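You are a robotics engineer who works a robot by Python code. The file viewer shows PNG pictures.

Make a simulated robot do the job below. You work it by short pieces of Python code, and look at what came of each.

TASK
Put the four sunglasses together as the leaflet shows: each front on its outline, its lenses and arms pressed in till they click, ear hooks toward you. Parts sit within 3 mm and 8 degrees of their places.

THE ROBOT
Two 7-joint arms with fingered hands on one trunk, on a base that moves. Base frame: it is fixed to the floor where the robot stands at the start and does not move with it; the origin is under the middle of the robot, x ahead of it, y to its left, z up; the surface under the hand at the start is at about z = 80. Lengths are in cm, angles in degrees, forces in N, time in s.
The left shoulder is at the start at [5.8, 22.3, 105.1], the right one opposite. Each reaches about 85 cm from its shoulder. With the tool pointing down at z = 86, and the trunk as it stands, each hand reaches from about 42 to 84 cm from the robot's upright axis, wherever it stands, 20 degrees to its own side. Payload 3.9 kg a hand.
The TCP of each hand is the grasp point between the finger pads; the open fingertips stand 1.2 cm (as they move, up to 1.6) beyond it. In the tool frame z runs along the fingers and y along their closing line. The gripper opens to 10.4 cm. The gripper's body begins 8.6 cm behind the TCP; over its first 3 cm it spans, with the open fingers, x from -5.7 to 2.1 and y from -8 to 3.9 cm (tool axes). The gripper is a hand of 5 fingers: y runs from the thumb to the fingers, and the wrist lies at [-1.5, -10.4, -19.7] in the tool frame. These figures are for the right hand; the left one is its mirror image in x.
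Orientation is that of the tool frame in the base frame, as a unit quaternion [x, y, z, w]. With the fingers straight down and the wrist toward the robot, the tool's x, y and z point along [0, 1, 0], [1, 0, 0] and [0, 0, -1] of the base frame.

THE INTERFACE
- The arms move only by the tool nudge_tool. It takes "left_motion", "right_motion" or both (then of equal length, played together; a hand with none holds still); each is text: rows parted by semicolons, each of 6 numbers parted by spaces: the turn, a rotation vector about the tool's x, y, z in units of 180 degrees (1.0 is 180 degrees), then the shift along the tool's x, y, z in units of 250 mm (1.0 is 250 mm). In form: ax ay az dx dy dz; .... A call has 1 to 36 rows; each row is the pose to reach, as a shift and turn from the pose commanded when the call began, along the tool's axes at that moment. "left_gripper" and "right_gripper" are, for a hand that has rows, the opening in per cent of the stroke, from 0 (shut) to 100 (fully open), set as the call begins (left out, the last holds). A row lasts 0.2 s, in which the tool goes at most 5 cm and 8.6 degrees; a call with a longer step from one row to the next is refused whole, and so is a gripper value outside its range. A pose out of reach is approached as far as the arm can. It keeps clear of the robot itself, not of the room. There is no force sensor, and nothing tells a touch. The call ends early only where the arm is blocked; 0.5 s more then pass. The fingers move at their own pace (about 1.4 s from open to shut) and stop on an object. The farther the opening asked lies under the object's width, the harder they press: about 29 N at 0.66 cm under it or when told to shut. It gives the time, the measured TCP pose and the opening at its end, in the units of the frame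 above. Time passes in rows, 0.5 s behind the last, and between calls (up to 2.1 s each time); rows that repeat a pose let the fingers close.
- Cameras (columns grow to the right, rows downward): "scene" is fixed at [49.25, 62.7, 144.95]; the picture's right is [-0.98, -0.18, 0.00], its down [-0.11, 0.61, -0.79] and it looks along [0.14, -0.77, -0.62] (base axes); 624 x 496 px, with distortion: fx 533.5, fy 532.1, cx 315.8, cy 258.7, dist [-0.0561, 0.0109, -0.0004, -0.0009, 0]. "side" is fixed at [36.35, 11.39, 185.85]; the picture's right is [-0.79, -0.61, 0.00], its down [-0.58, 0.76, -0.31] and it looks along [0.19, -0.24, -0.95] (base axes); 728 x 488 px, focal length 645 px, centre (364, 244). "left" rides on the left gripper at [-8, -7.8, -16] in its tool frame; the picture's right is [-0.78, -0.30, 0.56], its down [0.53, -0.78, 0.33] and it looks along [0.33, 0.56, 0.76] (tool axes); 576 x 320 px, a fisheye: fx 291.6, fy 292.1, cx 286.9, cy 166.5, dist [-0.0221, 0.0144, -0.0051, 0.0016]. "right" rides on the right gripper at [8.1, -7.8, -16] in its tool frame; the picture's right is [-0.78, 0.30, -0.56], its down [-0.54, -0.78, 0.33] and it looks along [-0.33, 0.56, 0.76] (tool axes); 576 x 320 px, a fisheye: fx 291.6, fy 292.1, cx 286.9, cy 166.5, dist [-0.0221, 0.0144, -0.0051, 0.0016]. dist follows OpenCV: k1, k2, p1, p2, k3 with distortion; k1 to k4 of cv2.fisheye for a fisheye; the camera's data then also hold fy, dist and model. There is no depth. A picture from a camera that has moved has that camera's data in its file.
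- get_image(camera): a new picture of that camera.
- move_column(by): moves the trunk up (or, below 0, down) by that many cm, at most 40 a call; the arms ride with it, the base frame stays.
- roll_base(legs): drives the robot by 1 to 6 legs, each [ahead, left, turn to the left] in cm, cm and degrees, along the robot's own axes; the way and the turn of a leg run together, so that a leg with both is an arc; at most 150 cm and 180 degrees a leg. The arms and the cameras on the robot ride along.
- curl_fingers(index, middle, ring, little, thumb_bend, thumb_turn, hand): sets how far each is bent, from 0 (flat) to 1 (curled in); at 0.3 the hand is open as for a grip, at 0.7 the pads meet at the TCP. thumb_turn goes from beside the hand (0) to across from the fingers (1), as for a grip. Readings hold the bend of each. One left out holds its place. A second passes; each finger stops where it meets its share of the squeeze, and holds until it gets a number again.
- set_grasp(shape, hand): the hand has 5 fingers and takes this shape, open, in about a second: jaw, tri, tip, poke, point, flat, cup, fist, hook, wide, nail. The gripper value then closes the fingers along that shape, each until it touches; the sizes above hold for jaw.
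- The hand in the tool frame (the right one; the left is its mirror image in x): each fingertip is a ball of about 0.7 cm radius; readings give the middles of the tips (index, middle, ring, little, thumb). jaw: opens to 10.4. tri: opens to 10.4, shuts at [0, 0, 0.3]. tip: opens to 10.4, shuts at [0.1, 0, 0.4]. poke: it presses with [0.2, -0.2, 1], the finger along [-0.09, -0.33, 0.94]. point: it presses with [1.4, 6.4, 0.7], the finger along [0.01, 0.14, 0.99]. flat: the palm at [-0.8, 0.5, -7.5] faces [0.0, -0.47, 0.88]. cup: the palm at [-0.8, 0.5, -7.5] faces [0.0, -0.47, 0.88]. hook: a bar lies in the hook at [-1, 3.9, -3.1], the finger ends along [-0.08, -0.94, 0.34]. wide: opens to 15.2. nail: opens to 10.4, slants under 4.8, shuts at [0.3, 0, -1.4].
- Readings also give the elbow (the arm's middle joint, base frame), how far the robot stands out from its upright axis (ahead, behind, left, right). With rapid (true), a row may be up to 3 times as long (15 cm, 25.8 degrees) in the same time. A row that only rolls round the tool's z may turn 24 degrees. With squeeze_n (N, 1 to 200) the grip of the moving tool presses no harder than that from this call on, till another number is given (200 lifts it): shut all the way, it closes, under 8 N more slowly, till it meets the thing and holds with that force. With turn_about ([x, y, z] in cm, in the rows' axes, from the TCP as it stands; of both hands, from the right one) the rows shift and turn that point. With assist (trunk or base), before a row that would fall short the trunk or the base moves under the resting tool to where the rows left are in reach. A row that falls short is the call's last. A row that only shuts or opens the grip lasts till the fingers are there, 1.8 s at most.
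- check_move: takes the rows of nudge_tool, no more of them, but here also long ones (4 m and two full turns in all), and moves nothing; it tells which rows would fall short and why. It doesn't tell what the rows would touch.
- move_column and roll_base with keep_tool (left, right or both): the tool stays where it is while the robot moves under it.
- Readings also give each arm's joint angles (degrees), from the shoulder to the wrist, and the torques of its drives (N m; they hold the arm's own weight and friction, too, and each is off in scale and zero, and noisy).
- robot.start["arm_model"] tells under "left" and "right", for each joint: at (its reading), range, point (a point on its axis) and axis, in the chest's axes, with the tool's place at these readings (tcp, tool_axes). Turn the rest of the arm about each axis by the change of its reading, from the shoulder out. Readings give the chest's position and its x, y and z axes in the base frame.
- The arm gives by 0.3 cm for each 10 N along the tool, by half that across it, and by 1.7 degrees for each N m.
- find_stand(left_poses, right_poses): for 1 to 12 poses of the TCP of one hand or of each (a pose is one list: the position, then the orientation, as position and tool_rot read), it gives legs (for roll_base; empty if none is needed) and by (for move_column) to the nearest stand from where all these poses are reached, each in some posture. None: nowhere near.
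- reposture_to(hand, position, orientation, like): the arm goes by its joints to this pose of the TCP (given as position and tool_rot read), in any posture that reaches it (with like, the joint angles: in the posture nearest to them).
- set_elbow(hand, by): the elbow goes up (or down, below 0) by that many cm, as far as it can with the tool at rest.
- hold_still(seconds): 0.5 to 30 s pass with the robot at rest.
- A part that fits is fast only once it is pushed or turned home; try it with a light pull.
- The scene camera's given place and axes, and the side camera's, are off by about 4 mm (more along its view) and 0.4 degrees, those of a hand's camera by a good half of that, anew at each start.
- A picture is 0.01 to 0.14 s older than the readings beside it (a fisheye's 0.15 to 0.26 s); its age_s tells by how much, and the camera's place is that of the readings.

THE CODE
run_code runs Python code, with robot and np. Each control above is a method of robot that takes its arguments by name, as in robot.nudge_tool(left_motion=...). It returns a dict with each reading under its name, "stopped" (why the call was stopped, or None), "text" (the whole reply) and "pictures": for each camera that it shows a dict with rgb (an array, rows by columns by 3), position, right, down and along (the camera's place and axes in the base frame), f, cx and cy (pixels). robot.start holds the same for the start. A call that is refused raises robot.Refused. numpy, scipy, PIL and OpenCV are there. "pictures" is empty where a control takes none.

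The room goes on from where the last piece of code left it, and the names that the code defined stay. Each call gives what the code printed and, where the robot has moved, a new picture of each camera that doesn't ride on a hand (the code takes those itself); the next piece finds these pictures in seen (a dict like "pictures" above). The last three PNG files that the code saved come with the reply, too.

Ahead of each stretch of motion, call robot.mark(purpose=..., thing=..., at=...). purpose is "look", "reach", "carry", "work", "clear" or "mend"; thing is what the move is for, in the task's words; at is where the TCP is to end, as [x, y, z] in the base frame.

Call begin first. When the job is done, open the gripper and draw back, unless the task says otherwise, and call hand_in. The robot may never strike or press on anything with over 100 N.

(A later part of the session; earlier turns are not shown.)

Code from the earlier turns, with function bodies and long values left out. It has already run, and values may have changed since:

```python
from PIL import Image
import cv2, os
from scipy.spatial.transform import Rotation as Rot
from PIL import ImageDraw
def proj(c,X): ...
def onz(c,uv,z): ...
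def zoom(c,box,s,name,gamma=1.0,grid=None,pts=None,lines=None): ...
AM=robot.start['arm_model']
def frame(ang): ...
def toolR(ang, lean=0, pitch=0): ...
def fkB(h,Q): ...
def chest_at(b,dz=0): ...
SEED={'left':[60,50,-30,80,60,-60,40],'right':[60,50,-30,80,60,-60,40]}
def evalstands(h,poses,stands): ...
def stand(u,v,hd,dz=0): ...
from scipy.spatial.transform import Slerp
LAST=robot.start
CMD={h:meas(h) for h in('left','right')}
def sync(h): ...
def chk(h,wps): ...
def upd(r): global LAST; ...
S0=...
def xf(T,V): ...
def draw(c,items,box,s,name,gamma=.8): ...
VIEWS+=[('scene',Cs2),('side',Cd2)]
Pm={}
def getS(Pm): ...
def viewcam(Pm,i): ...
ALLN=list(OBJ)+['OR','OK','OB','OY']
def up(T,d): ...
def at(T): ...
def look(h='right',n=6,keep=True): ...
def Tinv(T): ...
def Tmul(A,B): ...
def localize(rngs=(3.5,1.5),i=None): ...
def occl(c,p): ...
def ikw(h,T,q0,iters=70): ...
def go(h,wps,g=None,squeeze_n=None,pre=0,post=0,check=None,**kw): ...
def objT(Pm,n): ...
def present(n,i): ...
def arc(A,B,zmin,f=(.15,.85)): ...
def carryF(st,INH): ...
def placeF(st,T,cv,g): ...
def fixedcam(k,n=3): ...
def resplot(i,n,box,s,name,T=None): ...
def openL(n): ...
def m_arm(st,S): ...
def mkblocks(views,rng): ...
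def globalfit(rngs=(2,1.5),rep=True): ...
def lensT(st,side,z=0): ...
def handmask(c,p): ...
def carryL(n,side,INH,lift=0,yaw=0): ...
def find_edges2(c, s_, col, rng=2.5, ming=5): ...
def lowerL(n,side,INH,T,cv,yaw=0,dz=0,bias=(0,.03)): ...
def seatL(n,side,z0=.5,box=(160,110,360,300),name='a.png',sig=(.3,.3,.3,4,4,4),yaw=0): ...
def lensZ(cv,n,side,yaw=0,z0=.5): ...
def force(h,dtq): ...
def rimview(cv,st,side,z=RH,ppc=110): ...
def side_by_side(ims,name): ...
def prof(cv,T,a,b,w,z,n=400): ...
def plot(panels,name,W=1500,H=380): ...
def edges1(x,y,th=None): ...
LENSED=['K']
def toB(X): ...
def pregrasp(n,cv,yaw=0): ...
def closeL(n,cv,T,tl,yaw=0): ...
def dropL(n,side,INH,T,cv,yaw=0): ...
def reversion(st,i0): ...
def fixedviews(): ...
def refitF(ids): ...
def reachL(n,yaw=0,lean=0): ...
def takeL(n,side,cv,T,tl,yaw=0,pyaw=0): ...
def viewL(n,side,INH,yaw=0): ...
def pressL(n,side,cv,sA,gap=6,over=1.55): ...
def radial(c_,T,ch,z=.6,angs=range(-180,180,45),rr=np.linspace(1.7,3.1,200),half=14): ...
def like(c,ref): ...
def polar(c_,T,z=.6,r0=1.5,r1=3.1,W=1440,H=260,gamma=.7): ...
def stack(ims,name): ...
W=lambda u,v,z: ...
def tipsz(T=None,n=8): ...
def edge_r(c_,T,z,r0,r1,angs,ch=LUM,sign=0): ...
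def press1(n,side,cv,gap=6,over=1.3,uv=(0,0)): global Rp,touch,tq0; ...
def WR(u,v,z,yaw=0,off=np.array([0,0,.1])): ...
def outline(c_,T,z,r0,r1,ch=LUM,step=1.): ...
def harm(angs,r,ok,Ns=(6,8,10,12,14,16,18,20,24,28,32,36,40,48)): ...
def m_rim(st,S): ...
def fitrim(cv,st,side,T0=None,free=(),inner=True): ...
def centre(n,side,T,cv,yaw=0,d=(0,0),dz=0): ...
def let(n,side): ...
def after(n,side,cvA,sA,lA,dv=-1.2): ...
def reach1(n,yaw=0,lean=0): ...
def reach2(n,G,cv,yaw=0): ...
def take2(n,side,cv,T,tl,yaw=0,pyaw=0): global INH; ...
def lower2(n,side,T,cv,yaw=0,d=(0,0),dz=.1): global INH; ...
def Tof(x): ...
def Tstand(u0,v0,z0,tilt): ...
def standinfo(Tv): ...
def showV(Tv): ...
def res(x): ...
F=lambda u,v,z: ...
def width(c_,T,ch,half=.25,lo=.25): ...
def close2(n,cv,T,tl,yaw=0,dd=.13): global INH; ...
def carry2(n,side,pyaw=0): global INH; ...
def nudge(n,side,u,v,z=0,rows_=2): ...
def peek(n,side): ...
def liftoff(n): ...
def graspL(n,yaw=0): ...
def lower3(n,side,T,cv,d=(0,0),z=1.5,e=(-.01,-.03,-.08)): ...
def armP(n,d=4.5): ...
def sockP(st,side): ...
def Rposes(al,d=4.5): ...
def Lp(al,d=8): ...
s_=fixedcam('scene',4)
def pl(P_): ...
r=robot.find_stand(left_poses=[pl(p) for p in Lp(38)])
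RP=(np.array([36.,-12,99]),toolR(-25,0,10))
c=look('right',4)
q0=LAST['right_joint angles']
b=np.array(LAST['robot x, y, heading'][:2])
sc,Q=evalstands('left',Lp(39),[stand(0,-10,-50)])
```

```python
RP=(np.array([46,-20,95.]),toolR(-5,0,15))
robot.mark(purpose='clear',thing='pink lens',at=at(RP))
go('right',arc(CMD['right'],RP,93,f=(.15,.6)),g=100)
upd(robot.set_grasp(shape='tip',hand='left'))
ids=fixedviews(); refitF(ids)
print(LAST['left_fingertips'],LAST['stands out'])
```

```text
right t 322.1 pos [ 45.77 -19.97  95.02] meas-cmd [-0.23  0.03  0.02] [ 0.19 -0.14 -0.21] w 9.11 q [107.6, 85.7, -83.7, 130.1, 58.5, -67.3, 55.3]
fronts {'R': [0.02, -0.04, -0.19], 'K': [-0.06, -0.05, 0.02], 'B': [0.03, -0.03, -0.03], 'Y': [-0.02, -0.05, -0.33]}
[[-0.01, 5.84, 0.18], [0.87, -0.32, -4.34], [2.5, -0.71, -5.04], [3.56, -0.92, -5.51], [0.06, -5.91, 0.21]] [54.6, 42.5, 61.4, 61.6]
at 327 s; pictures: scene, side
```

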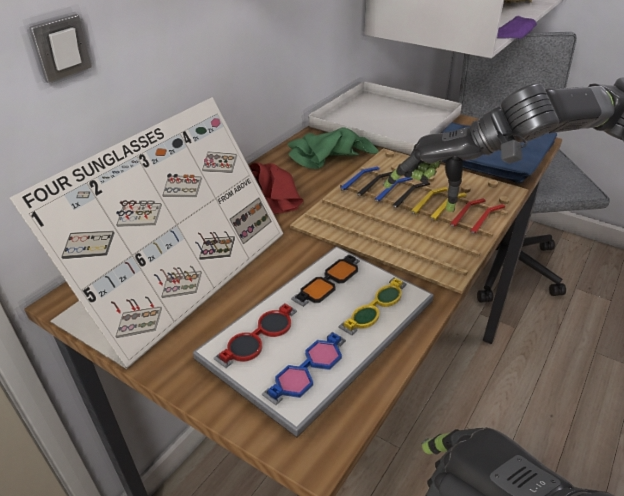

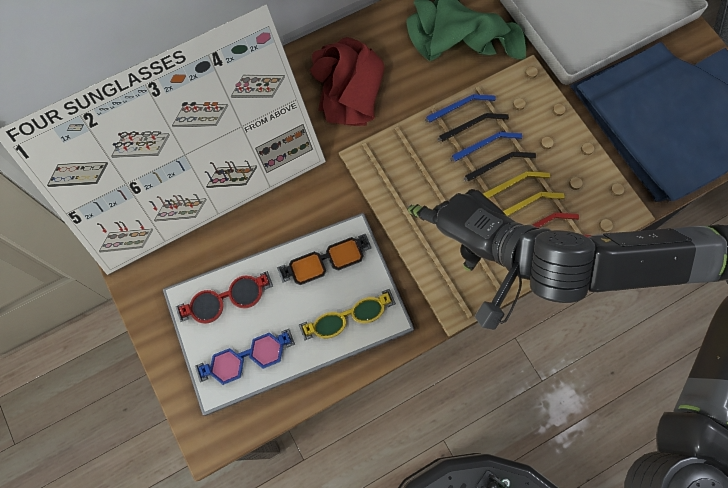

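```python
cR_=look('right',4); cR_['lensed']=list(LENSED); localize()
cL_=look('left',6); cL_['lensed']=list(LENSED); localize()
side_by_side([zoom(cR_,(0,0,576,320),1.5,None,.8),zoom(cL_,(0,0,576,320),1.5,None,.8)],'h.png')
AL=39; DG=8.0
AB=np.mean([Pm[('a%d'%i,3)] for i in range(8)]); AP=Pm[('plate',3)]; print(AB,AP,{k:round(Pm[k],3) for k in S0 if k[0]=='a' or k[0]=='e'},Pm['zarm'])
TIPO=np.array([0,0,.33])
def pickT(n,al=None,d=None):
    R=toolR(AB,-(al or AL)); return (armP(n,d or DG)-R@TIPO,R)
def insT(st,side,al=None,d=None):
    R=toolR(AP,90-(al or AL)); return (sockP(st,side)+[0,0,d or DG]-R@TIPO,R)
JOBS=[('a1','K',-1),('a3','K',1),('a6','R',-1),('a7','R',1),('a4','Y',-1),('a5','Y',1),('a2','B',-1),('a0','B',1)]
def emu(T,s):
    b=LAST['robot x, y, heading']; A=(np.array([b[0],b[1],0]),frame(b[2])); B=(np.array([s[0],s[1],s[3]]),frame(s[2]))
    return Tmul(Tmul(A,Tinv(B)),T)
def mid(A,B,t,z=None):
    p=A[0]*(1-t)+B[0]*t
    if z is not None: p[2]=z
    return (p,Slerp([0,1],Rot.from_matrix([A[1],B[1]]))(t).as_matrix())
def cyc(j,over=True):
    n,st,sd_=JOBS[j]; A=pickT(n); B=insT(st,sd_)
    return [up(A,5),A,up(A,4),mid(A,B,.3,98),mid(A,B,.75,105 if j else 97),up(B,10 if j else 4),B,(B[0]-5*B[1][:,2],B[1])]
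s=stand(0,-10,-50)
for j in range(8):
    w=[emu(T,s) for T in cyc(j)]
    print(JOBS[j],chk('left',w)[:600])
```

```text
n 741 mad 0.154 step 0.0
view 133 [ 0.02  0.01 -0.02 -0.06 -0.07  0.08] true-cmd [-0.19  0.02 -0.12  0.12 -0.2  -0.11]
n 383 mad 0.143 step 0.0
view 134 [-0.04 -0.01 -0.01 -0.05  0.02  0.02] true-cmd [ 0.05 -0.07  0.13 -0.07  0.11 -0.19]
-23.218829767476347 -30.440178065910843 {'eu': np.float64(0.594), 'ew': np.float64(0.774), 'e0': np.float64(5.904), 'e1': np.float64(7.346), 'eh': np.float64(0.948), 'aL': np.float64(9.551), 'aw0': np.float64(0.575), 'aw1': np.float64(0.378), 'aw2': np.float64(0.403), 'aa': np.float64(33.345), 'ah': np.float64(3.989), 'at': np.float64(0.378), 'ak': np.float64(-0.033)} 82.24136955698484
('a1', 'K', -1) every row is in reach
left fingertips at the last pose, as now bent (base frame): [[46.1, 63.3, 94.2], [38.8, 65.4, 96.5], [37.9, 66.9, 95.9], [37.5, 68.0, 95.4], [35.0, 59.4, 94.1]]
('a3', 'K', 1) every row is in reach
left fingertips at the last pose, as now bent (base frame): [[41.7, 76.0, 94.1], [34.4, 78.0, 96.5], [33.4, 79.5, 95.8], [33.1, 80.6, 95.4], [30.5, 72.1, 94.1]]
('a6', 'R', -1) every row is in reach
left fingertips at the last pose, as now bent (base frame): [[40.4, 79.9, 94.1], [33.1, 82.0, 96.5], [32.1, 83.5, 95.8], [31.7, 84.6, 95.4], [29.2, 76.0, 94.1]]
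('a7', 'R', 1) left hand would fall short: row 8 (row 8: joint 5 at its end (1 is at the shoulder); short by 4.7 cm and 0.0 degrees; no clear posture reaches the last pose from here; it does with the base 7.1 cm ahead and 7.1 to the left; it does with the tool turned by [24.0, -6.0, 17.0] degrees about the base axes; with assist the robot looks for a place from which the rows are in reach)
left fingertips at the last pose, as now bent (base frame): [[36.0, 92.6, 94.1], [28.7, 94.7, 96.5], [27.7, 96.1, 95.8], [27.3, 97.2, 95.4], [24.8, 88.7, 94.1]]
('a4', 'Y', -1) every row is in reach
left fingertips at the last pose, as now bent (base frame): [[36.3, 59.9, 94.1], [29.0, 62.0, 96.5], [28.1, 63.4, 95.8], [27.7, 64.5, 95.4], [25.2, 56.0, 94.1]]
('a5', 'Y', 1) every row is in reach
left fingertips at the last pose, as now bent (base frame): [[32.0, 72.6, 94.1], [24.7, 74.6, 96.5], [23.7, 76.1, 95.8], [23.3, 77.2, 95.4], [20.8, 68.7, 94.1]]
('a2', 'B', -1) every row is in reach
left fingertips at the last pose, as now bent (base frame): [[30.6, 76.5, 94.1], [23.3, 78.6, 96.5], [22.3, 80.1, 95.8], [22.0, 81.2, 95.4], [19.4, 72.6, 94.1]]
('a0', 'B', 1) every row is in reach
left fingertips at the last pose, as now bent (base frame): [[26.1, 89.2, 94.1], [18.8, 91.2, 96.5], [17.9, 92.7, 95.8], [17.5, 93.8, 95.4], [15.0, 85.3, 94.1]]
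at 339 s; pictures: scene, side, h.png
```

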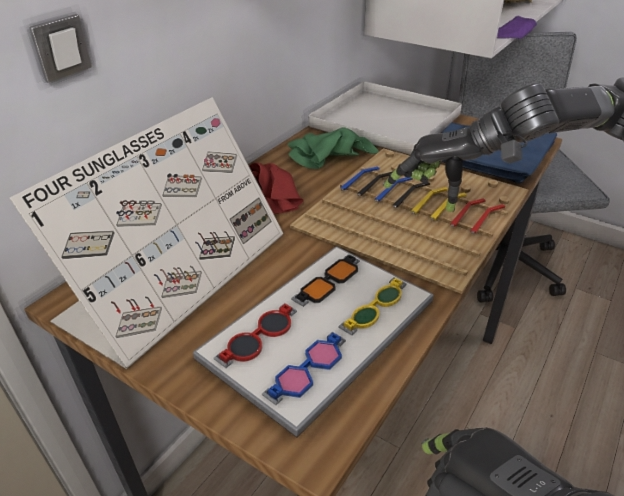

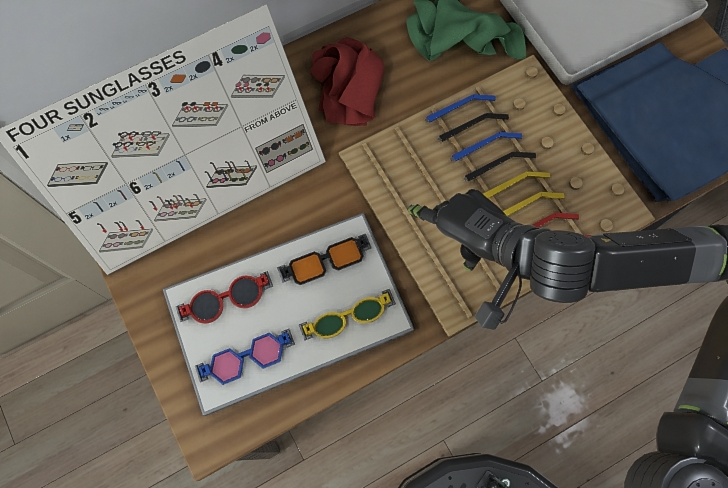

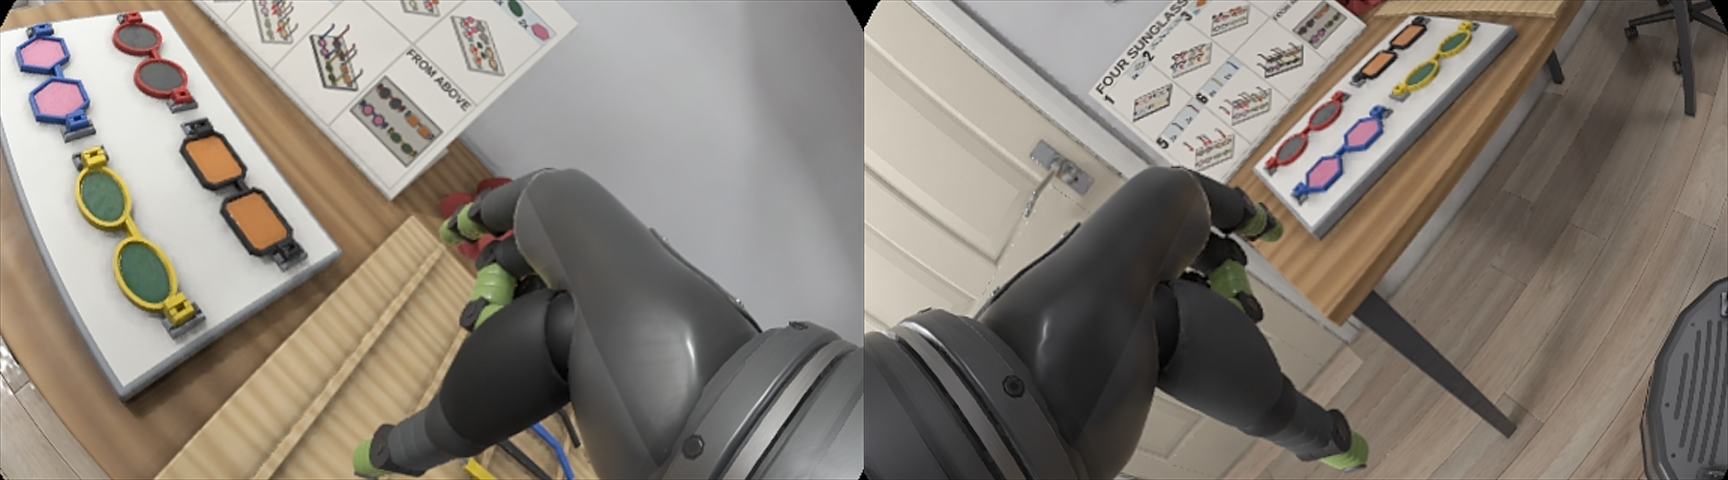

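```python
cv=viewcam(Pm,130); lines=[]; pts=[]
for al in(20,30,39,45,55):
    dn=np.array([-np.cos(np.radians(al)),0,np.sin(np.radians(al))])
    L=proj(cv,xf(cv['pose'],np.array([TIPO+dn*t for t in np.arange(-2,12.1,1)]))); lines.append(L); pts+=list(L[[2,8,10,12]])
    print(al,np.round(L[[2,8,10,12]]).tolist())
zoom(cv,(200,150,420,320),5,'r.png',.8,pts=pts,lines=lines)
```

```text
20 [[277.0, 221.0], [319.0, 257.0], [329.0, 266.0], [339.0, 274.0]]
30 [[277.0, 221.0], [307.0, 256.0], [315.0, 265.0], [322.0, 272.0]]
39 [[277.0, 221.0], [297.0, 254.0], [302.0, 263.0], [306.0, 270.0]]
45 [[277.0, 221.0], [290.0, 253.0], [293.0, 261.0], [296.0, 267.0]]
55 [[277.0, 221.0], [278.0, 250.0], [278.0, 257.0], [279.0, 263.0]]
at 339 s; pictures: r.png
```

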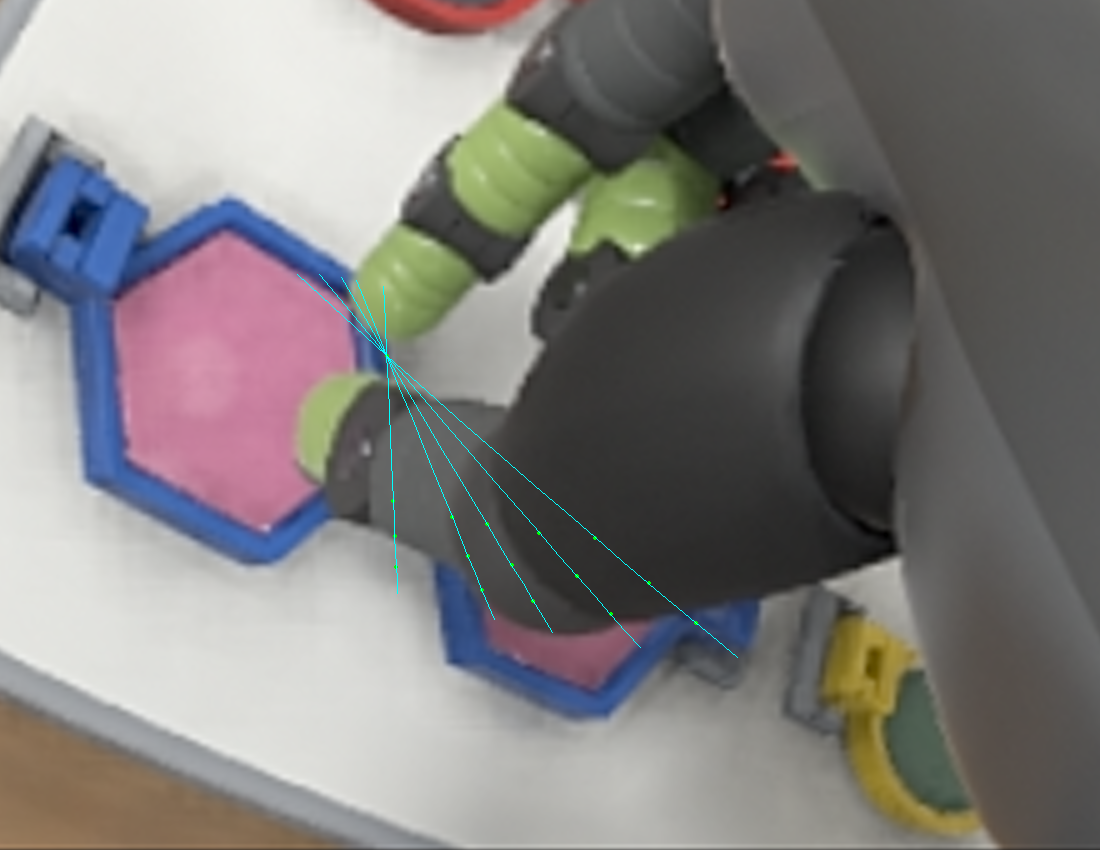

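```python
def ikE(h,Ts,ss,Q0,ze=104.48,iters=60):
    CP=[];CR=[]
    for s in ss: a,b=chest_at(s[:3],s[3]); CP.append(a); CR.append(b)
    CP=np.array(CP);CR=np.array(CR); dz=np.array([s[3] for s in ss])
    Pc=np.einsum('nji,nj->ni',CR,np.array([T[0] for T in Ts])-CP); Rc=CR.transpose(0,2,1)@np.array([T[1] for T in Ts]); Q=np.array(Q0,float); zc=CR[:,2,:]
    for it in range(iters+1):
        p,r,pts,axs=fkB(h,Q); ez=ze+dz-(np.einsum('ni,ni->n',zc,pts[:,3])+CP[:,2])
        e=np.c_[Pc-p,20*Rot.from_matrix(Rc@r.transpose(0,2,1)).as_rotvec(),.3*ez]; n=np.linalg.norm(e[:,:6],axis=1)
        if it==iters: break
        Je=np.einsum('ni,nji->nj',zc,np.cross(axs,pts[:,3:4]-pts)); Je[:,3:]=0
        J=np.concatenate([np.cross(axs,p[:,None]-pts),20*axs,.3*Je[...,None]],2).transpose(0,2,1)
        Ji=J.transpose(0,2,1)@np.linalg.inv(J@J.transpose(0,2,1)+1.0*np.eye(7))
        Q+=np.degrees(np.einsum('nij,nj->ni',Ji,e*np.minimum(1,8/np.maximum(np.linalg.norm(e,axis=1),1e-9))[:,None]))
    rg=np.array(AM[h]['range']); m=np.min(np.minimum(Q-rg[:,0],rg[:,1]-Q),1)
    return Q,n,m,np.einsum('nij,nkj->nki',CR,pts)+CP[:,None]
DG=4.5; qL=LAST['left_joint angles']
def keyposes(al): return [pickT(n,al) for n in('a0','a3','a7')]+[insT(st,sd_,al) for st,sd_ in(('K',-1),('K',1),('R',-1),('R',1),('Y',-1),('Y',1),('B',1))]
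Ts=keyposes(39); Q,e,m,pts=ikE('left',Ts,[stand(0,-10,-50)]*len(Ts),[[95,60,-85,90,90,-70,20]]*len(Ts))
for k in range(len(Ts)): print(np.round(Q[k]),round(e[k],2),round(m[k],1),'elbow',np.round(pts[k,3]),'wrist',np.round(pts[k,5]))
res=[]
for al in(35,39,43):
    Ts=keyposes(al); SS=[stand(u,v,hd,dz) for u in(-4,0,4) for v in(-15,-10,-5,0) for hd in(-60,-50,-40,-30) for dz in(-6,0,6)]
    keys=[(u,v,hd,dz) for u in(-4,0,4) for v in(-15,-10,-5,0) for hd in(-60,-50,-40,-30) for dz in(-6,0,6)]
    Q,e,m,pts=ikE('left',Ts*len(SS),[s for s in SS for _ in Ts],[[95,60,-85,90,90,-70,20]]*(len(Ts)*len(SS)))
    sc=np.where(e>.2,-20-e,m).reshape(len(SS),-1)
    for i in np.argsort(-sc.min(1))[:6]: print(al,keys[i],np.round(sc[i]))
```

```text
[ 100.    8. -108.   42.   53.  -90.   52.] 0.0 25.3 elbow [ 40. -23. 104.] wrist [ 46. -52.  99.]
[  99.   17. -101.   81.   51. -112.   73.] 0.0 3.1 elbow [ 44. -19. 104.] wrist [ 34. -47.  99.]
[  99.   10. -102.  106.   69. -128.  105.] 0.0 -13.2 elbow [ 41. -22. 104.] wrist [ 18. -40.  99.]
[ 101.  106. -103.  109.  130.  -29.   12.] 0.0 34.5 elbow [ 37.  27. 104.] wrist [56.  4. 99.]
[ 101.  109. -102.   87.  149.  -49.  -13.] 0.0 14.6 elbow [ 36.  28. 104.] wrist [63. 16. 99.]
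[ 101.  107. -103.   77.  153.  -56.  -19.] 0.0 11.0 elbow [ 37.  27. 104.] wrist [65. 19. 99.]
[ 114.   83. -161.   19.  204.  -91.  -43.] 0.03 -39.7 elbow [ 45.  18. 104.] wrist [72. 31. 99.]
[ 100.  125. -104.  127.  126.  -30.   11.] 0.0 17.4 elbow [ 28.  32. 104.] wrist [47.  9. 99.]
[ 100.  127. -102.  103.  147.  -50.  -14.] 0.0 17.4 elbow [ 27.  32. 104.] wrist [54. 21. 99.]
[ 100.  112. -105.   53.  159.  -81.  -34.] 0.0 4.7 elbow [ 34.  29. 104.] wrist [63. 36. 99.]
35 (4, 0, -60, 6) [ 20.  10.  -1.  20.   3.   1. -10.   5.   4.  -1.]
35 (0, -5, -50, 0) [ 17.   7. -10.  31.  12.   8.  -6.  13.  15.   3.]
35 (0, 0, -60, 0) [ 28.   4. -11.  24.  15.  11.   1.   6.   7.   6.]
35 (4, -10, -40, 0) [ 19.   5. -12.  30.  10.   7. -12.  15.  13.   2.]
35 (4, -5, -50, 0) [ 21.   2. -12.  23.  14.  10.  -0.   7.  14.   5.]
35 (0, -5, -60, 0) [ 21.   2. -13.  28.  11.   7.  -7.   9.   6.   3.]
39 (4, 0, -60, 6) [ 7.  9. -2. 19. 13.  9. -3.  3.  3.  4.]
39 (4, -5, -50, 6) [ -2.  11.  -2.  25.   9.   5. -10.   9.  15.   0.]
39 (4, -5, -60, 6) [ 24.   6.  -4.  23.   9.   5. -11.   6.   2.  -0.]
39 (-4, -5, -60, 0) [ 19.   5. -12.  34.  16.  12. -12.  16.  12.   6.]
39 (0, 0, -60, 0) [ -4.   3. -13.  23.  24.  18.   7.   5.   7.  11.]
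39 (4, -10, -40, 0) [ 15.   3. -13.  31.  17.  13.  -1.  13.  20.   7.]
43 (4, -5, -60, 6) [21.  5. -4. 21. 17. 12. -3.  6.  1.  5.]
43 (0, -5, -60, 6) [ -3.  10.  -4.  28.  14.   9. -11.  12.   8.   2.]
43 (4, -10, -40, 0) [ 10.   2. -14.  29.  25.  20.   7.  12.  26.  13.]
43 (0, -10, -50, 0) [ 26.   2. -14.  33.  22.  17.  -2.  16.  20.  11.]
43 (4, -5, -50, 0) [ 19.  -1. -15.  20.  29.  24.  12.   3.  13.  15.]
43 (0, -5, -60, 0) [ 21.  -1. -15.  25.  23.  20.   9.   9.   5.  13.]
at 339 s; pictures: none, as the robot has not moved
```

```python
JOBS=[('a3','K',-1,38),('a1','K',1,40),('a7','R',-1,38),('a6','R',1,43),('a5','Y',-1,38),('a4','Y',1,39),('a2','B',-1,40),('a0','B',1,43)]
def retr(B): return [(B[0]+frame(AP)@np.array([0,2.2,1.5]),B[1]),(B[0]+frame(AP)@np.array([-3,3.5,11]),toolR(AP,25))]
def cyc(j,sl=0):
    n,st,sd_,al=JOBS[j]; A=pickT(n,al+sl); B=insT(st,sd_,al-sl)
    return [up(A,5),A,up(A,4),mid(A,B,.3,96),mid(A,B,.75,102 if j else 94),up(B,8 if j else 4),up(B,-1.3)]+retr(B)
def tst(s,js,sl=0):
    w=[emu(T,s) for j in js for T in cyc(j,sl)]; t=chk('left',w).split('\n')[0]
    return 'ok' if 'every row' in t else t[28:110]
for k in[(0,-10,-50),(0,-5,-50),(0,-5,-55),(3,-7,-50),(0,-7,-45)]:
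    print(k)
    for j in range(8):
        r=[tst(stand(*k),[j],sl) for sl in(0,5)]
        if r!=['ok','ok']: print('  ',JOBS[j],r)
```

```text
(0, -10, -50)
   ('a6', 'R', 1, 43) ['row 8 (row 8: joint 3, 5 at its end (1 is at the shoulder); short by 3.6 cm and 0.', 'row 7, 8, 9 (row 7: the arm is stretched; short by 1.7 cm and 0.0 degrees; another']
(0, -5, -50)
   ('a0', 'B', 1, 43) ['row 1, 2, 3 (row 1: the arm is stretched; short by 0.5 cm and 1.0 degrees; another', 'row 1, 2, 3 (row 1: joint 4 at its end (1 is at the shoulder); short by 0.9 cm and']
(0, -5, -55)
(3, -7, -50)
(0, -7, -45)
   ('a0', 'B', 1, 43) ['row 1, 2, 3 (row 1: the arm is stretched; short by 0.8 cm and 2.0 degrees; another', 'row 1, 2, 3 (row 1: the arm is stretched; short by 1.4 cm and 4.0 degrees; another']
at 371 s; pictures: scene, side
```

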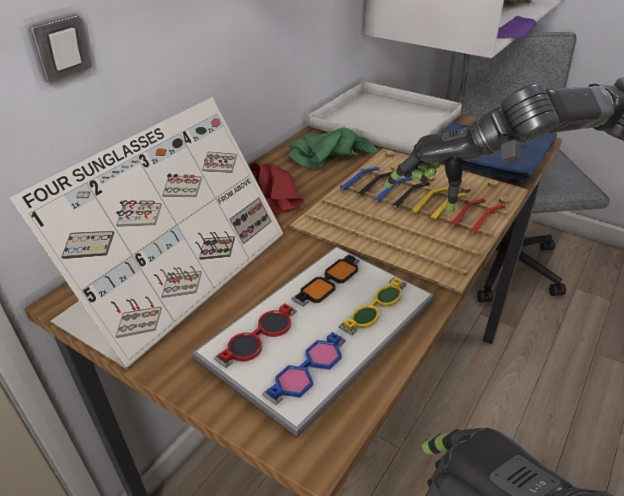

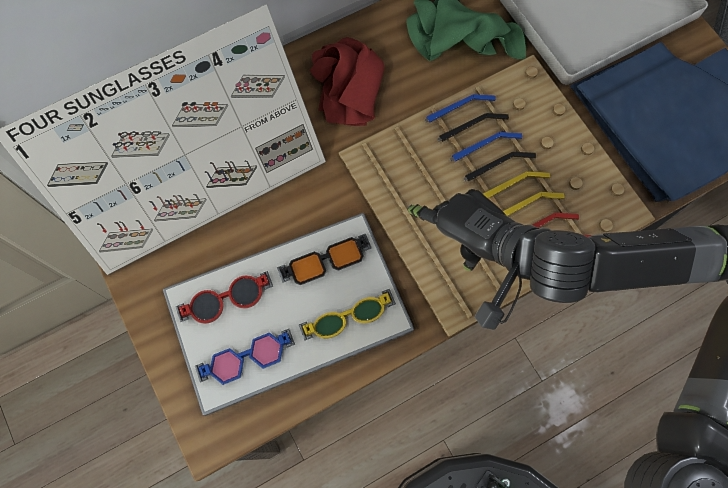

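```python
s=stand(2,-6,-52.5); ok=[tst(s,[j,j+1]) for j in range(7)]; print(s,ok)
if all(o=='ok' for o in ok):
    b=LAST['robot x, y, heading']; th=np.radians(s[2]-b[2]); d=(frame(b[2]).T@np.array([s[0]-b[0],s[1]-b[1],0]))[:2]
    s_,c_=np.sin(th)/th,(1-np.cos(th))/th; leg=np.linalg.solve([[s_,-c_],[c_,s_]],d); print(leg)
    endL=Tmul(Tmul((np.array([s[0],s[1],0]),frame(s[2])),Tinv((np.array([b[0],b[1],0]),frame(b[2])))),CMD['left'])
    robot.mark(purpose='reach',thing='black arm',at=at(endL))
    r=upd(robot.roll_base(legs=[[float(round(leg[0],1)),float(round(leg[1],1)),float(round(np.degrees(th),1))]])); print(r['text'])
    sync('left'); sync('right')
```

```text
(np.float64(-0.5033770640307618), np.float64(-6.304491377693189), -52.5, 0) ['ok', 'ok', 'ok', 'ok', 'row 10 (row 10: joint 4 at its end (1 is at the shoulder); short by 30.9 cm and 60', 'ok', 'ok']
at 375 s; pictures: scene, side
```

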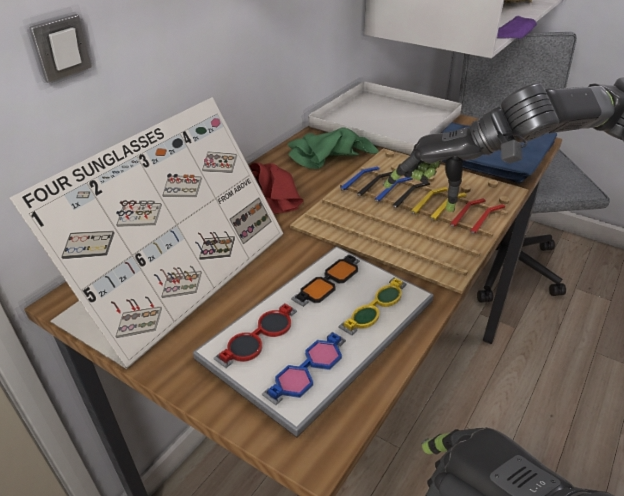

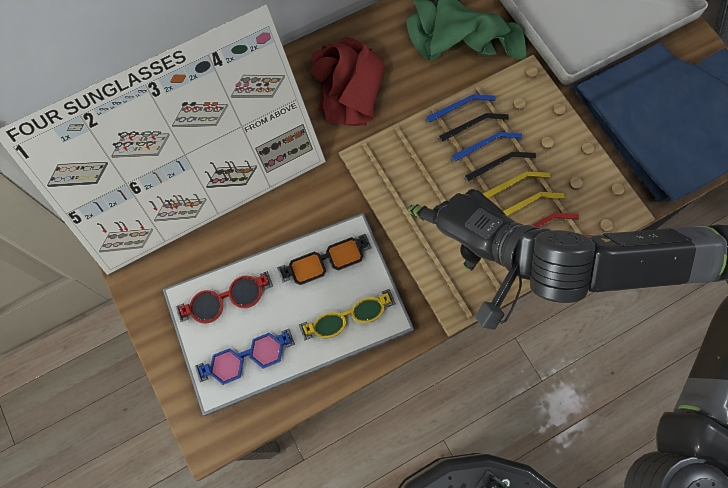

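```python
def retr(B): return [(B[0]+frame(AP)@np.array([0,2.2,1.5]),B[1]),(B[0]+frame(AP)@np.array([0,3.5,12]),toolR(AP,35))]
s=stand(.5,-5.5,-53.5); ok=[tst(s,[j,j+1]) for j in range(7)]+[tst(s,[j],4) for j in(2,3,7)]; print(s,ok)
if all(o=='ok' for o in ok):
    b=LAST['robot x, y, heading']; th=np.radians(s[2]-b[2]); d=(frame(b[2]).T@np.array([s[0]-b[0],s[1]-b[1],0]))[:2]
    s_,c_=np.sin(th)/th,(1-np.cos(th))/th; leg=np.linalg.solve([[s_,-c_],[c_,s_]],d); print(leg)
    endL=Tmul(Tmul((np.array([s[0],s[1],0]),frame(s[2])),Tinv((np.array([b[0],b[1],0]),frame(b[2])))),CMD['left'])
    robot.mark(purpose='reach',thing='black arm',at=at(endL))
    r=upd(robot.roll_base(legs=[[float(round(leg[0],1)),float(round(leg[1],1)),float(round(np.degrees(th),1))]])); print(r['text'])
    sync('left'); sync('right')
```

```text
(np.float64(-1.6887687799647857), np.float64(-5.258142258233058), -53.5, 0) ['ok', 'ok', 'ok', 'ok', 'ok', 'ok', 'ok', 'ok', 'ok', 'ok']
[  9.73452973 -18.62959916]
time_s: 384.3
left_position: [39.85, -26.82, 96.15]
left_tool_rot: [0.986, -0.101, -0.014, 0.129]
left_gripper_width: 9.78
left_shape: tip
left_bend: [0.31, 0.93, 0.95, 0.96, 0.3, 0.97]
left_fingertips: [[-0.01, 5.84, 0.18], [0.88, -0.43, -4.65], [2.56, -0.8, -5.61], [3.56, -0.78, -6.17], [0.04, -5.91, 0.23]]
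left_joint angles: [88.1, 81.0, -60.2, 130.3, 98.5, -53.1, 2.7]
left_joint torques: [7.33, 1.59, 5.05, -0.75, -0.04, 1.05, 0.08]
left_elbow: [49.46, 16.46, 104.04]
right_position: [-1.83, -64.75, 94.9]
right_tool_rot: [0.955, 0.266, 0.036, 0.125]
right_gripper_width: 9.11
right_shape: tip
right_bend: [0.31, 0.93, 0.95, 0.96, 0.35, 0.97]
right_fingertips: [[0.01, 5.86, 0.22], [-0.86, -0.37, -4.67], [-2.48, -0.7, -5.58], [-3.55, -0.85, -6.24], [-0.03, -6.03, 0.14]]
right_joint angles: [107.6, 85.6, -83.7, 130.0, 58.5, -67.3, 55.3]
right_joint torques: [7.88, -1.21, 6.97, -0.27, -0.69, 0.44, 0.07]
right_elbow: [-40.11, -45.96, 105.61]
trunk travel left (down, up): [-17.3, 21.9]
robot x, y, heading: [-1.9, -5.21, -54.0]
stands out: [54.6, 42.5, 61.4, 61.6]
chest position: [-0.8, -7.06, 105.35]
chest axes: [[0.5824, -0.7947, -0.1708], [0.8066, 0.591, 0.0004], [0.1007, -0.138, 0.9853]]
at 385 s; pictures: scene, side
```

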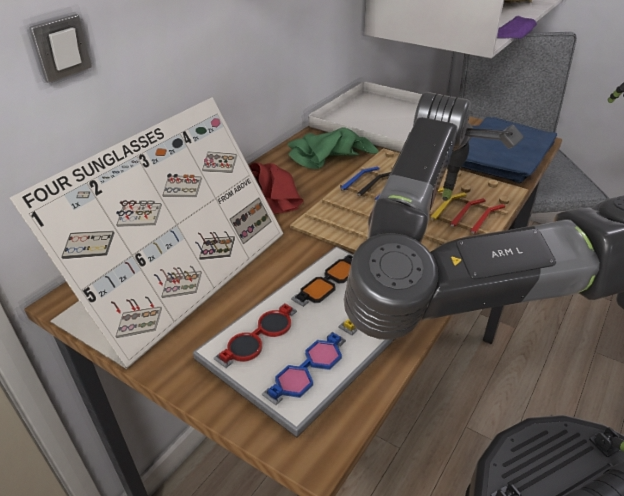

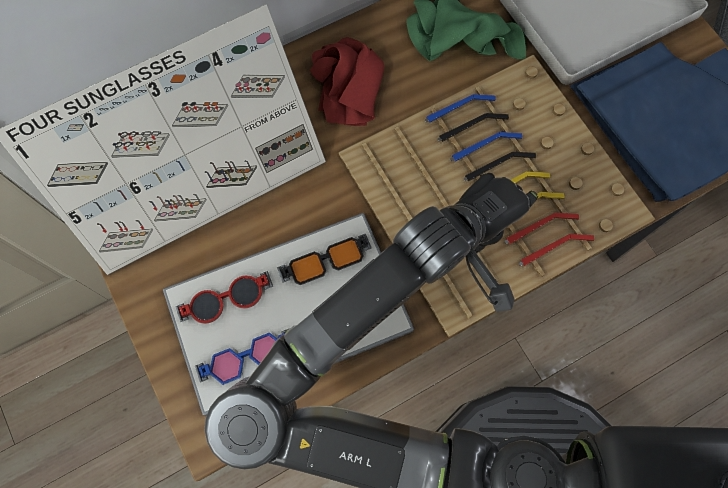

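```python
c=look('left',6); c['lensed']=list(LENSED); cv=viewcam(Pm,len(VIEWS)-1); S=getS(Pm)
im1=draw(cv,[(m_arm('K',S),objT(Pm,'a%d'%i)) for i in range(8)],(0,0,576,320),2.5,'l.png')
cv=localize((5,3,1.5))
```

```text
n 668 mad 0.272 step 0.001
view 135 [-0.09 -0.06  0.14 -0.04  0.09 -0.01] true-cmd [-0.14 -0.07  0.13 -0.04  0.1  -0.09]
at 389 s; pictures: l.png
```

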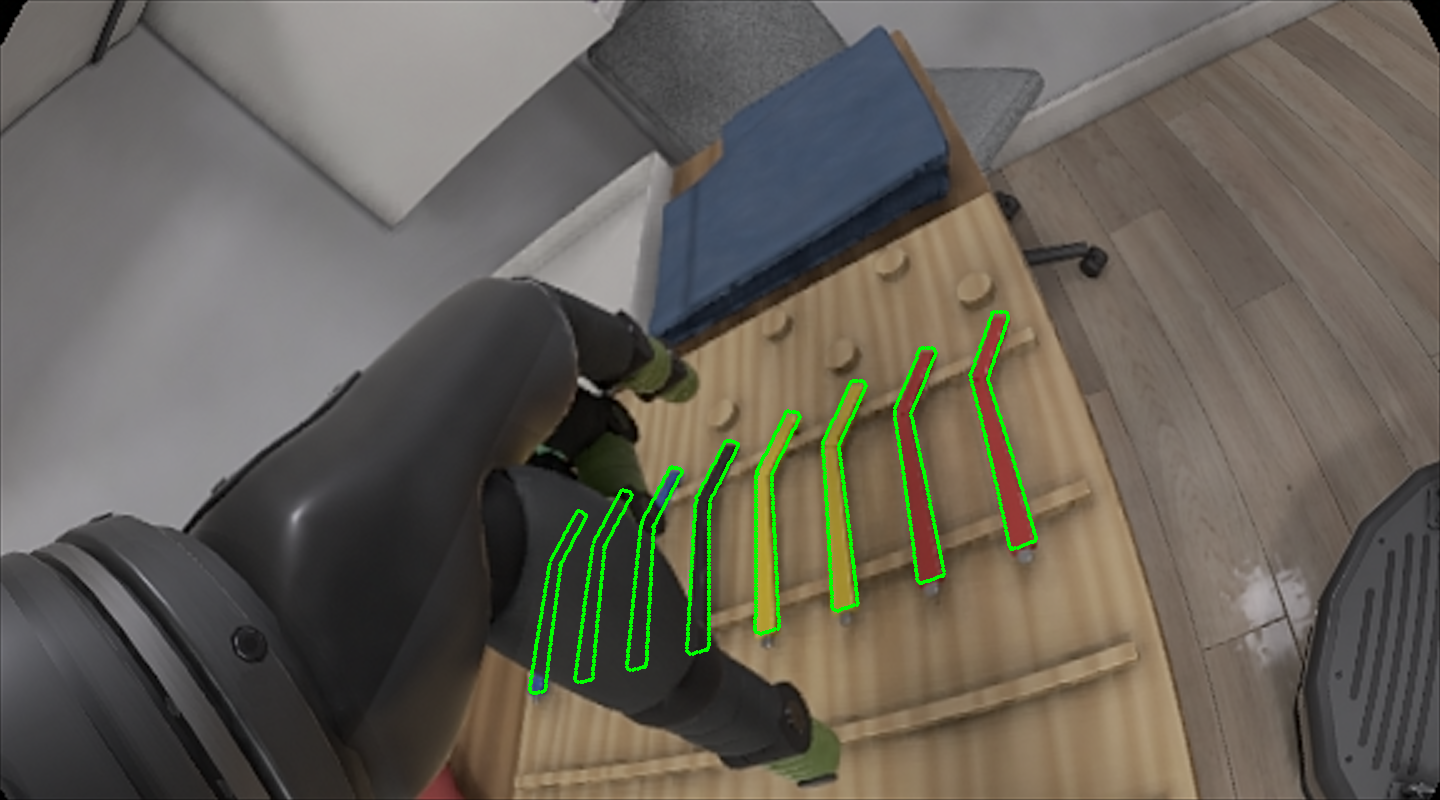

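```python
a=zoom(c,(290,195,430,270),10,None,.8)
b=draw(cv,[(m_arm('K',S),objT(Pm,'a%d'%i)) for i in range(4,8)],(290,195,430,270),10,None)
stack([a,b],'l.png')
# best stored right-camera views of the pegs
best=[]
for i,(k,c_) in enumerate(VIEWS):
    if k!='right': continue
    cv_=viewcam(Pm,i)
    for n in range(8):
        X=xf(objT(Pm,'a%d'%n),np.array([[0,.3,-.2]])); uv=proj(cv_,X)
        if np.dot(X[0]-cv_['position'],cv_['along'])>5 and 15<uv[0,0]<560 and 15<uv[0,1]<305 and not handmask(cv_,uv)[0]: best.append((round(np.linalg.norm(X[0]-cv_['position']),1),i,n,np.round(uv[0]),np.round(Tinv(objT(Pm,'a%d'%n))[1]@(cv_['position']-X[0]))))
best.sort(key=lambda t:t[0])
for b_ in best[:25]: print(b_)
```

```text
(np.float64(18.6), 76, 2, array([ 26., 122.]), array([-4., -9., 16.]))
(np.float64(18.7), 110, 4, array([ 31., 121.]), array([-5., -9., 16.]))
(np.float64(18.7), 111, 4, array([ 29., 119.]), array([-4., -9., 16.]))
(np.float64(18.9), 29, 6, array([ 28., 120.]), array([-4., -9., 16.]))
(np.float64(20.1), 76, 1, array([73., 72.]), array([-9., -9., 16.]))
(np.float64(20.2), 106, 4, array([ 32., 132.]), array([-5., -9., 17.]))
(np.float64(20.2), 110, 3, array([77., 72.]), array([-9., -9., 16.]))
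(np.float64(20.2), 111, 3, array([75., 70.]), array([-9., -9., 16.]))
(np.float64(20.3), 29, 5, array([74., 71.]), array([-9., -9., 16.]))
(np.float64(20.4), 73, 2, array([ 31., 137.]), array([-4., -9., 18.]))
(np.float64(20.5), 28, 6, array([ 35., 127.]), array([-5., -9., 18.]))
(np.float64(21.0), 12, 3, array([311., 291.]), array([-9.,  9., 16.]))
(np.float64(21.4), 30, 6, array([ 39., 140.]), array([-5., -9., 19.]))
(np.float64(21.7), 73, 1, array([72., 89.]), array([-9., -9., 18.]))
(np.float64(21.7), 106, 3, array([73., 85.]), array([-9., -9., 17.]))
(np.float64(21.9), 28, 5, array([77., 81.]), array([-9., -9., 18.]))
(np.float64(22.3), 76, 0, array([115.,  34.]), array([-13.,  -9.,  16.]))
(np.float64(22.5), 29, 4, array([116.,  34.]), array([-13.,  -9.,  16.]))
(np.float64(22.5), 111, 2, array([117.,  33.]), array([-13.,  -9.,  16.]))
(np.float64(22.6), 110, 2, array([118.,  36.]), array([-14.,  -9.,  16.]))
(np.float64(22.7), 24, 5, array([286., 295.]), array([-9.,  9., 19.]))
(np.float64(22.7), 30, 5, array([77., 95.]), array([-9., -9., 19.]))
(np.float64(23.0), 47, 7, array([145.,  31.]), array([-11., -12.,  16.]))
(np.float64(23.1), 13, 3, array([285., 291.]), array([-9.,  9., 19.]))
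(np.float64(23.3), 39, 2, array([26., 34.]), array([ -9., -14.,  16.]))
at 389 s; pictures: l.png
```

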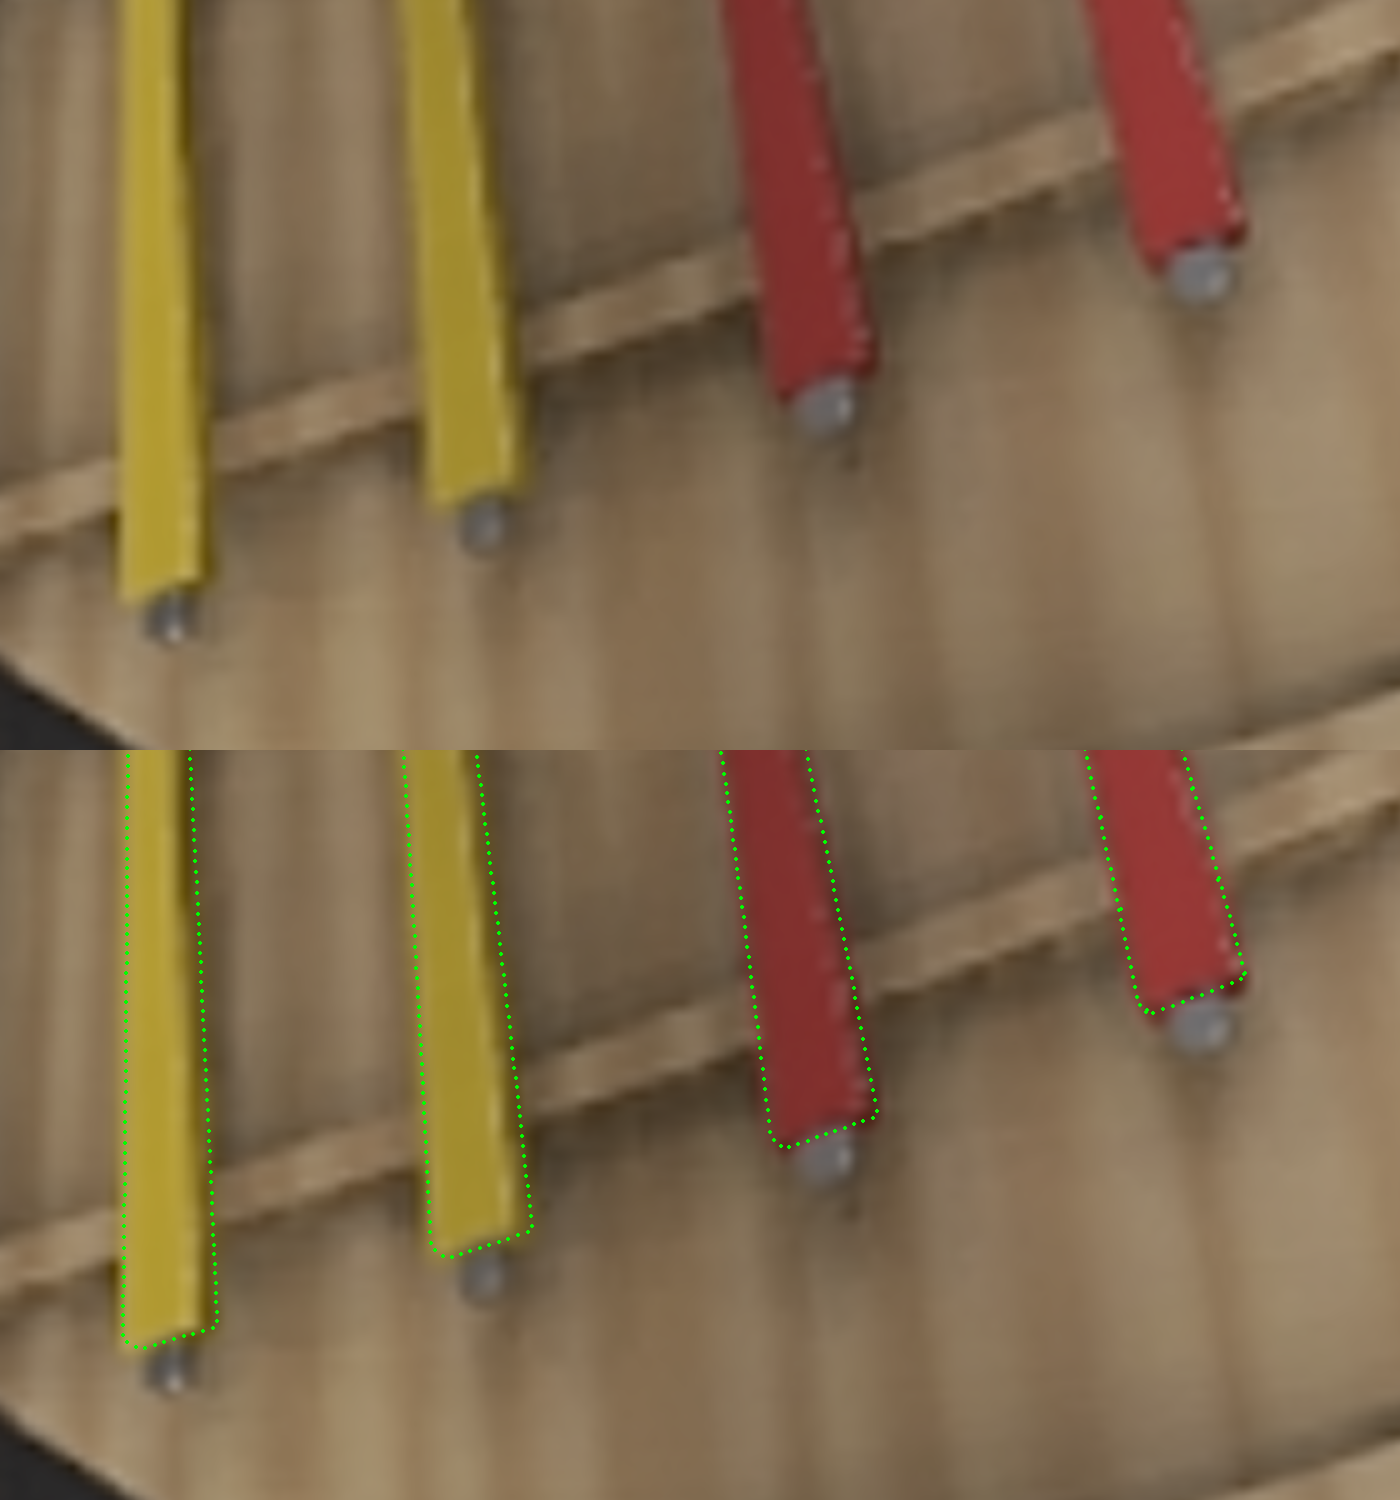

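```python
def Fname(st,i):
    for n in ALLN:
        if n[:2]=='F'+st and present(n,i): return n
def orthoT(cv,T,u0,u1,v0,v1,z,s=100):
    U,V=np.meshgrid(np.arange(u1,u0,-1/s),np.arange(v1,v0,-1/s),indexing='ij'); X=xf(T,np.c_[U.ravel(),V.ravel(),np.full(U.size,z)]); uv=proj(cv,X).reshape(*U.shape,2).astype(np.float32)
    return cv2.remap(np.asarray(cv['rgb'],np.float32),uv[...,0],uv[...,1],cv2.INTER_CUBIC)
rowsI=[]
for st in 'KRYB':
    ims=[]
    for sd_ in(-1,1):
        L=[]
        for i,(k,c_) in enumerate(VIEWS):
            if k not in('right','left'): continue
            n=Fname(st,i)
            if n is None or ('v',i,0) not in Pm or n in c_.get('skip',[]): continue
            cv_=viewcam(Pm,i); T=objT(Pm,n); X=xf(T,np.array([[.6+a,sd_*6.7+b,.94] for a,b in((0,0),(.8,.7),(-.8,.7),(.8,-.7),(-.8,-.7))])); uv=proj(cv_,X); d=cv_['position']-X[0]
            if np.dot(-d,cv_['along'])>5 and 12<uv[0,0]<564 and 12<uv[0,1]<308 and not occl(cv_,uv).any(): L.append((np.linalg.norm(d)**2/d[2],i,np.round(T[1].T@d)))
        L.sort(key=lambda t:t[0]); print(st,sd_,[(i,d.tolist()) for _,i,d in L[:3]])
        for _,i,d in L[:3]:
            a=orthoT(viewcam(Pm,i),objT(Pm,Fname(st,i)),-.6,1.8,sd_*6.7-1.2,sd_*6.7+1.2,.94); a=255*(np.clip(a,0,255)/255)**(.5 if st=='K' else .8)
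            im=Image.fromarray(a.astype(np.uint8)); dr=ImageDraw.Draw(im); dr.line([(120,112),(120,128)],fill=(0,255,0)); dr.line([(112,120),(128,120)],fill=(0,255,0)); dr.text((2,2),'%s%d v%d'%(st,sd_,i),fill=(255,0,255)); ims.append(im)
    W=Image.new('RGB',(240*6,240)); [W.paste(im,(240*k,0)) for k,im in enumerate(ims)]; rowsI.append(W)
stack(rowsI,'s.png')
```

```text
K -1 [(24, [-15.0, -15.0, 18.0]), (133, [-21.0, -8.0, 25.0]), (109, [-54.0, 32.0, 27.0])]
K 1 [(34, [-8.0, -2.0, 16.0]), (32, [-8.0, -2.0, 16.0]), (35, [-8.0, -2.0, 16.0])]
R -1 [(41, [-8.0, 0.0, 17.0]), (42, [-8.0, 0.0, 17.0]), (40, [-8.0, 0.0, 18.0])]
R 1 [(69, [-8.0, 0.0, 17.0]), (68, [-8.0, 1.0, 17.0]), (65, [-10.0, 2.0, 16.0])]
Y -1 [(133, [-11.0, -8.0, 25.0]), (109, [-44.0, 31.0, 27.0]), (94, [-44.0, 31.0, 27.0])]
Y 1 [(34, [2.0, -2.0, 16.0]), (35, [2.0, -2.0, 16.0]), (33, [2.0, -2.0, 16.0])]
B -1 [(101, [-5.0, 4.0, 16.0]), (43, [2.0, 0.0, 20.0]), (97, [-7.0, 4.0, 17.0])]
B 1 [(67, [-0.0, 2.0, 16.0]), (64, [-0.0, 2.0, 16.0]), (65, [0.0, 2.0, 16.0])]
at 389 s; pictures: s.png
```

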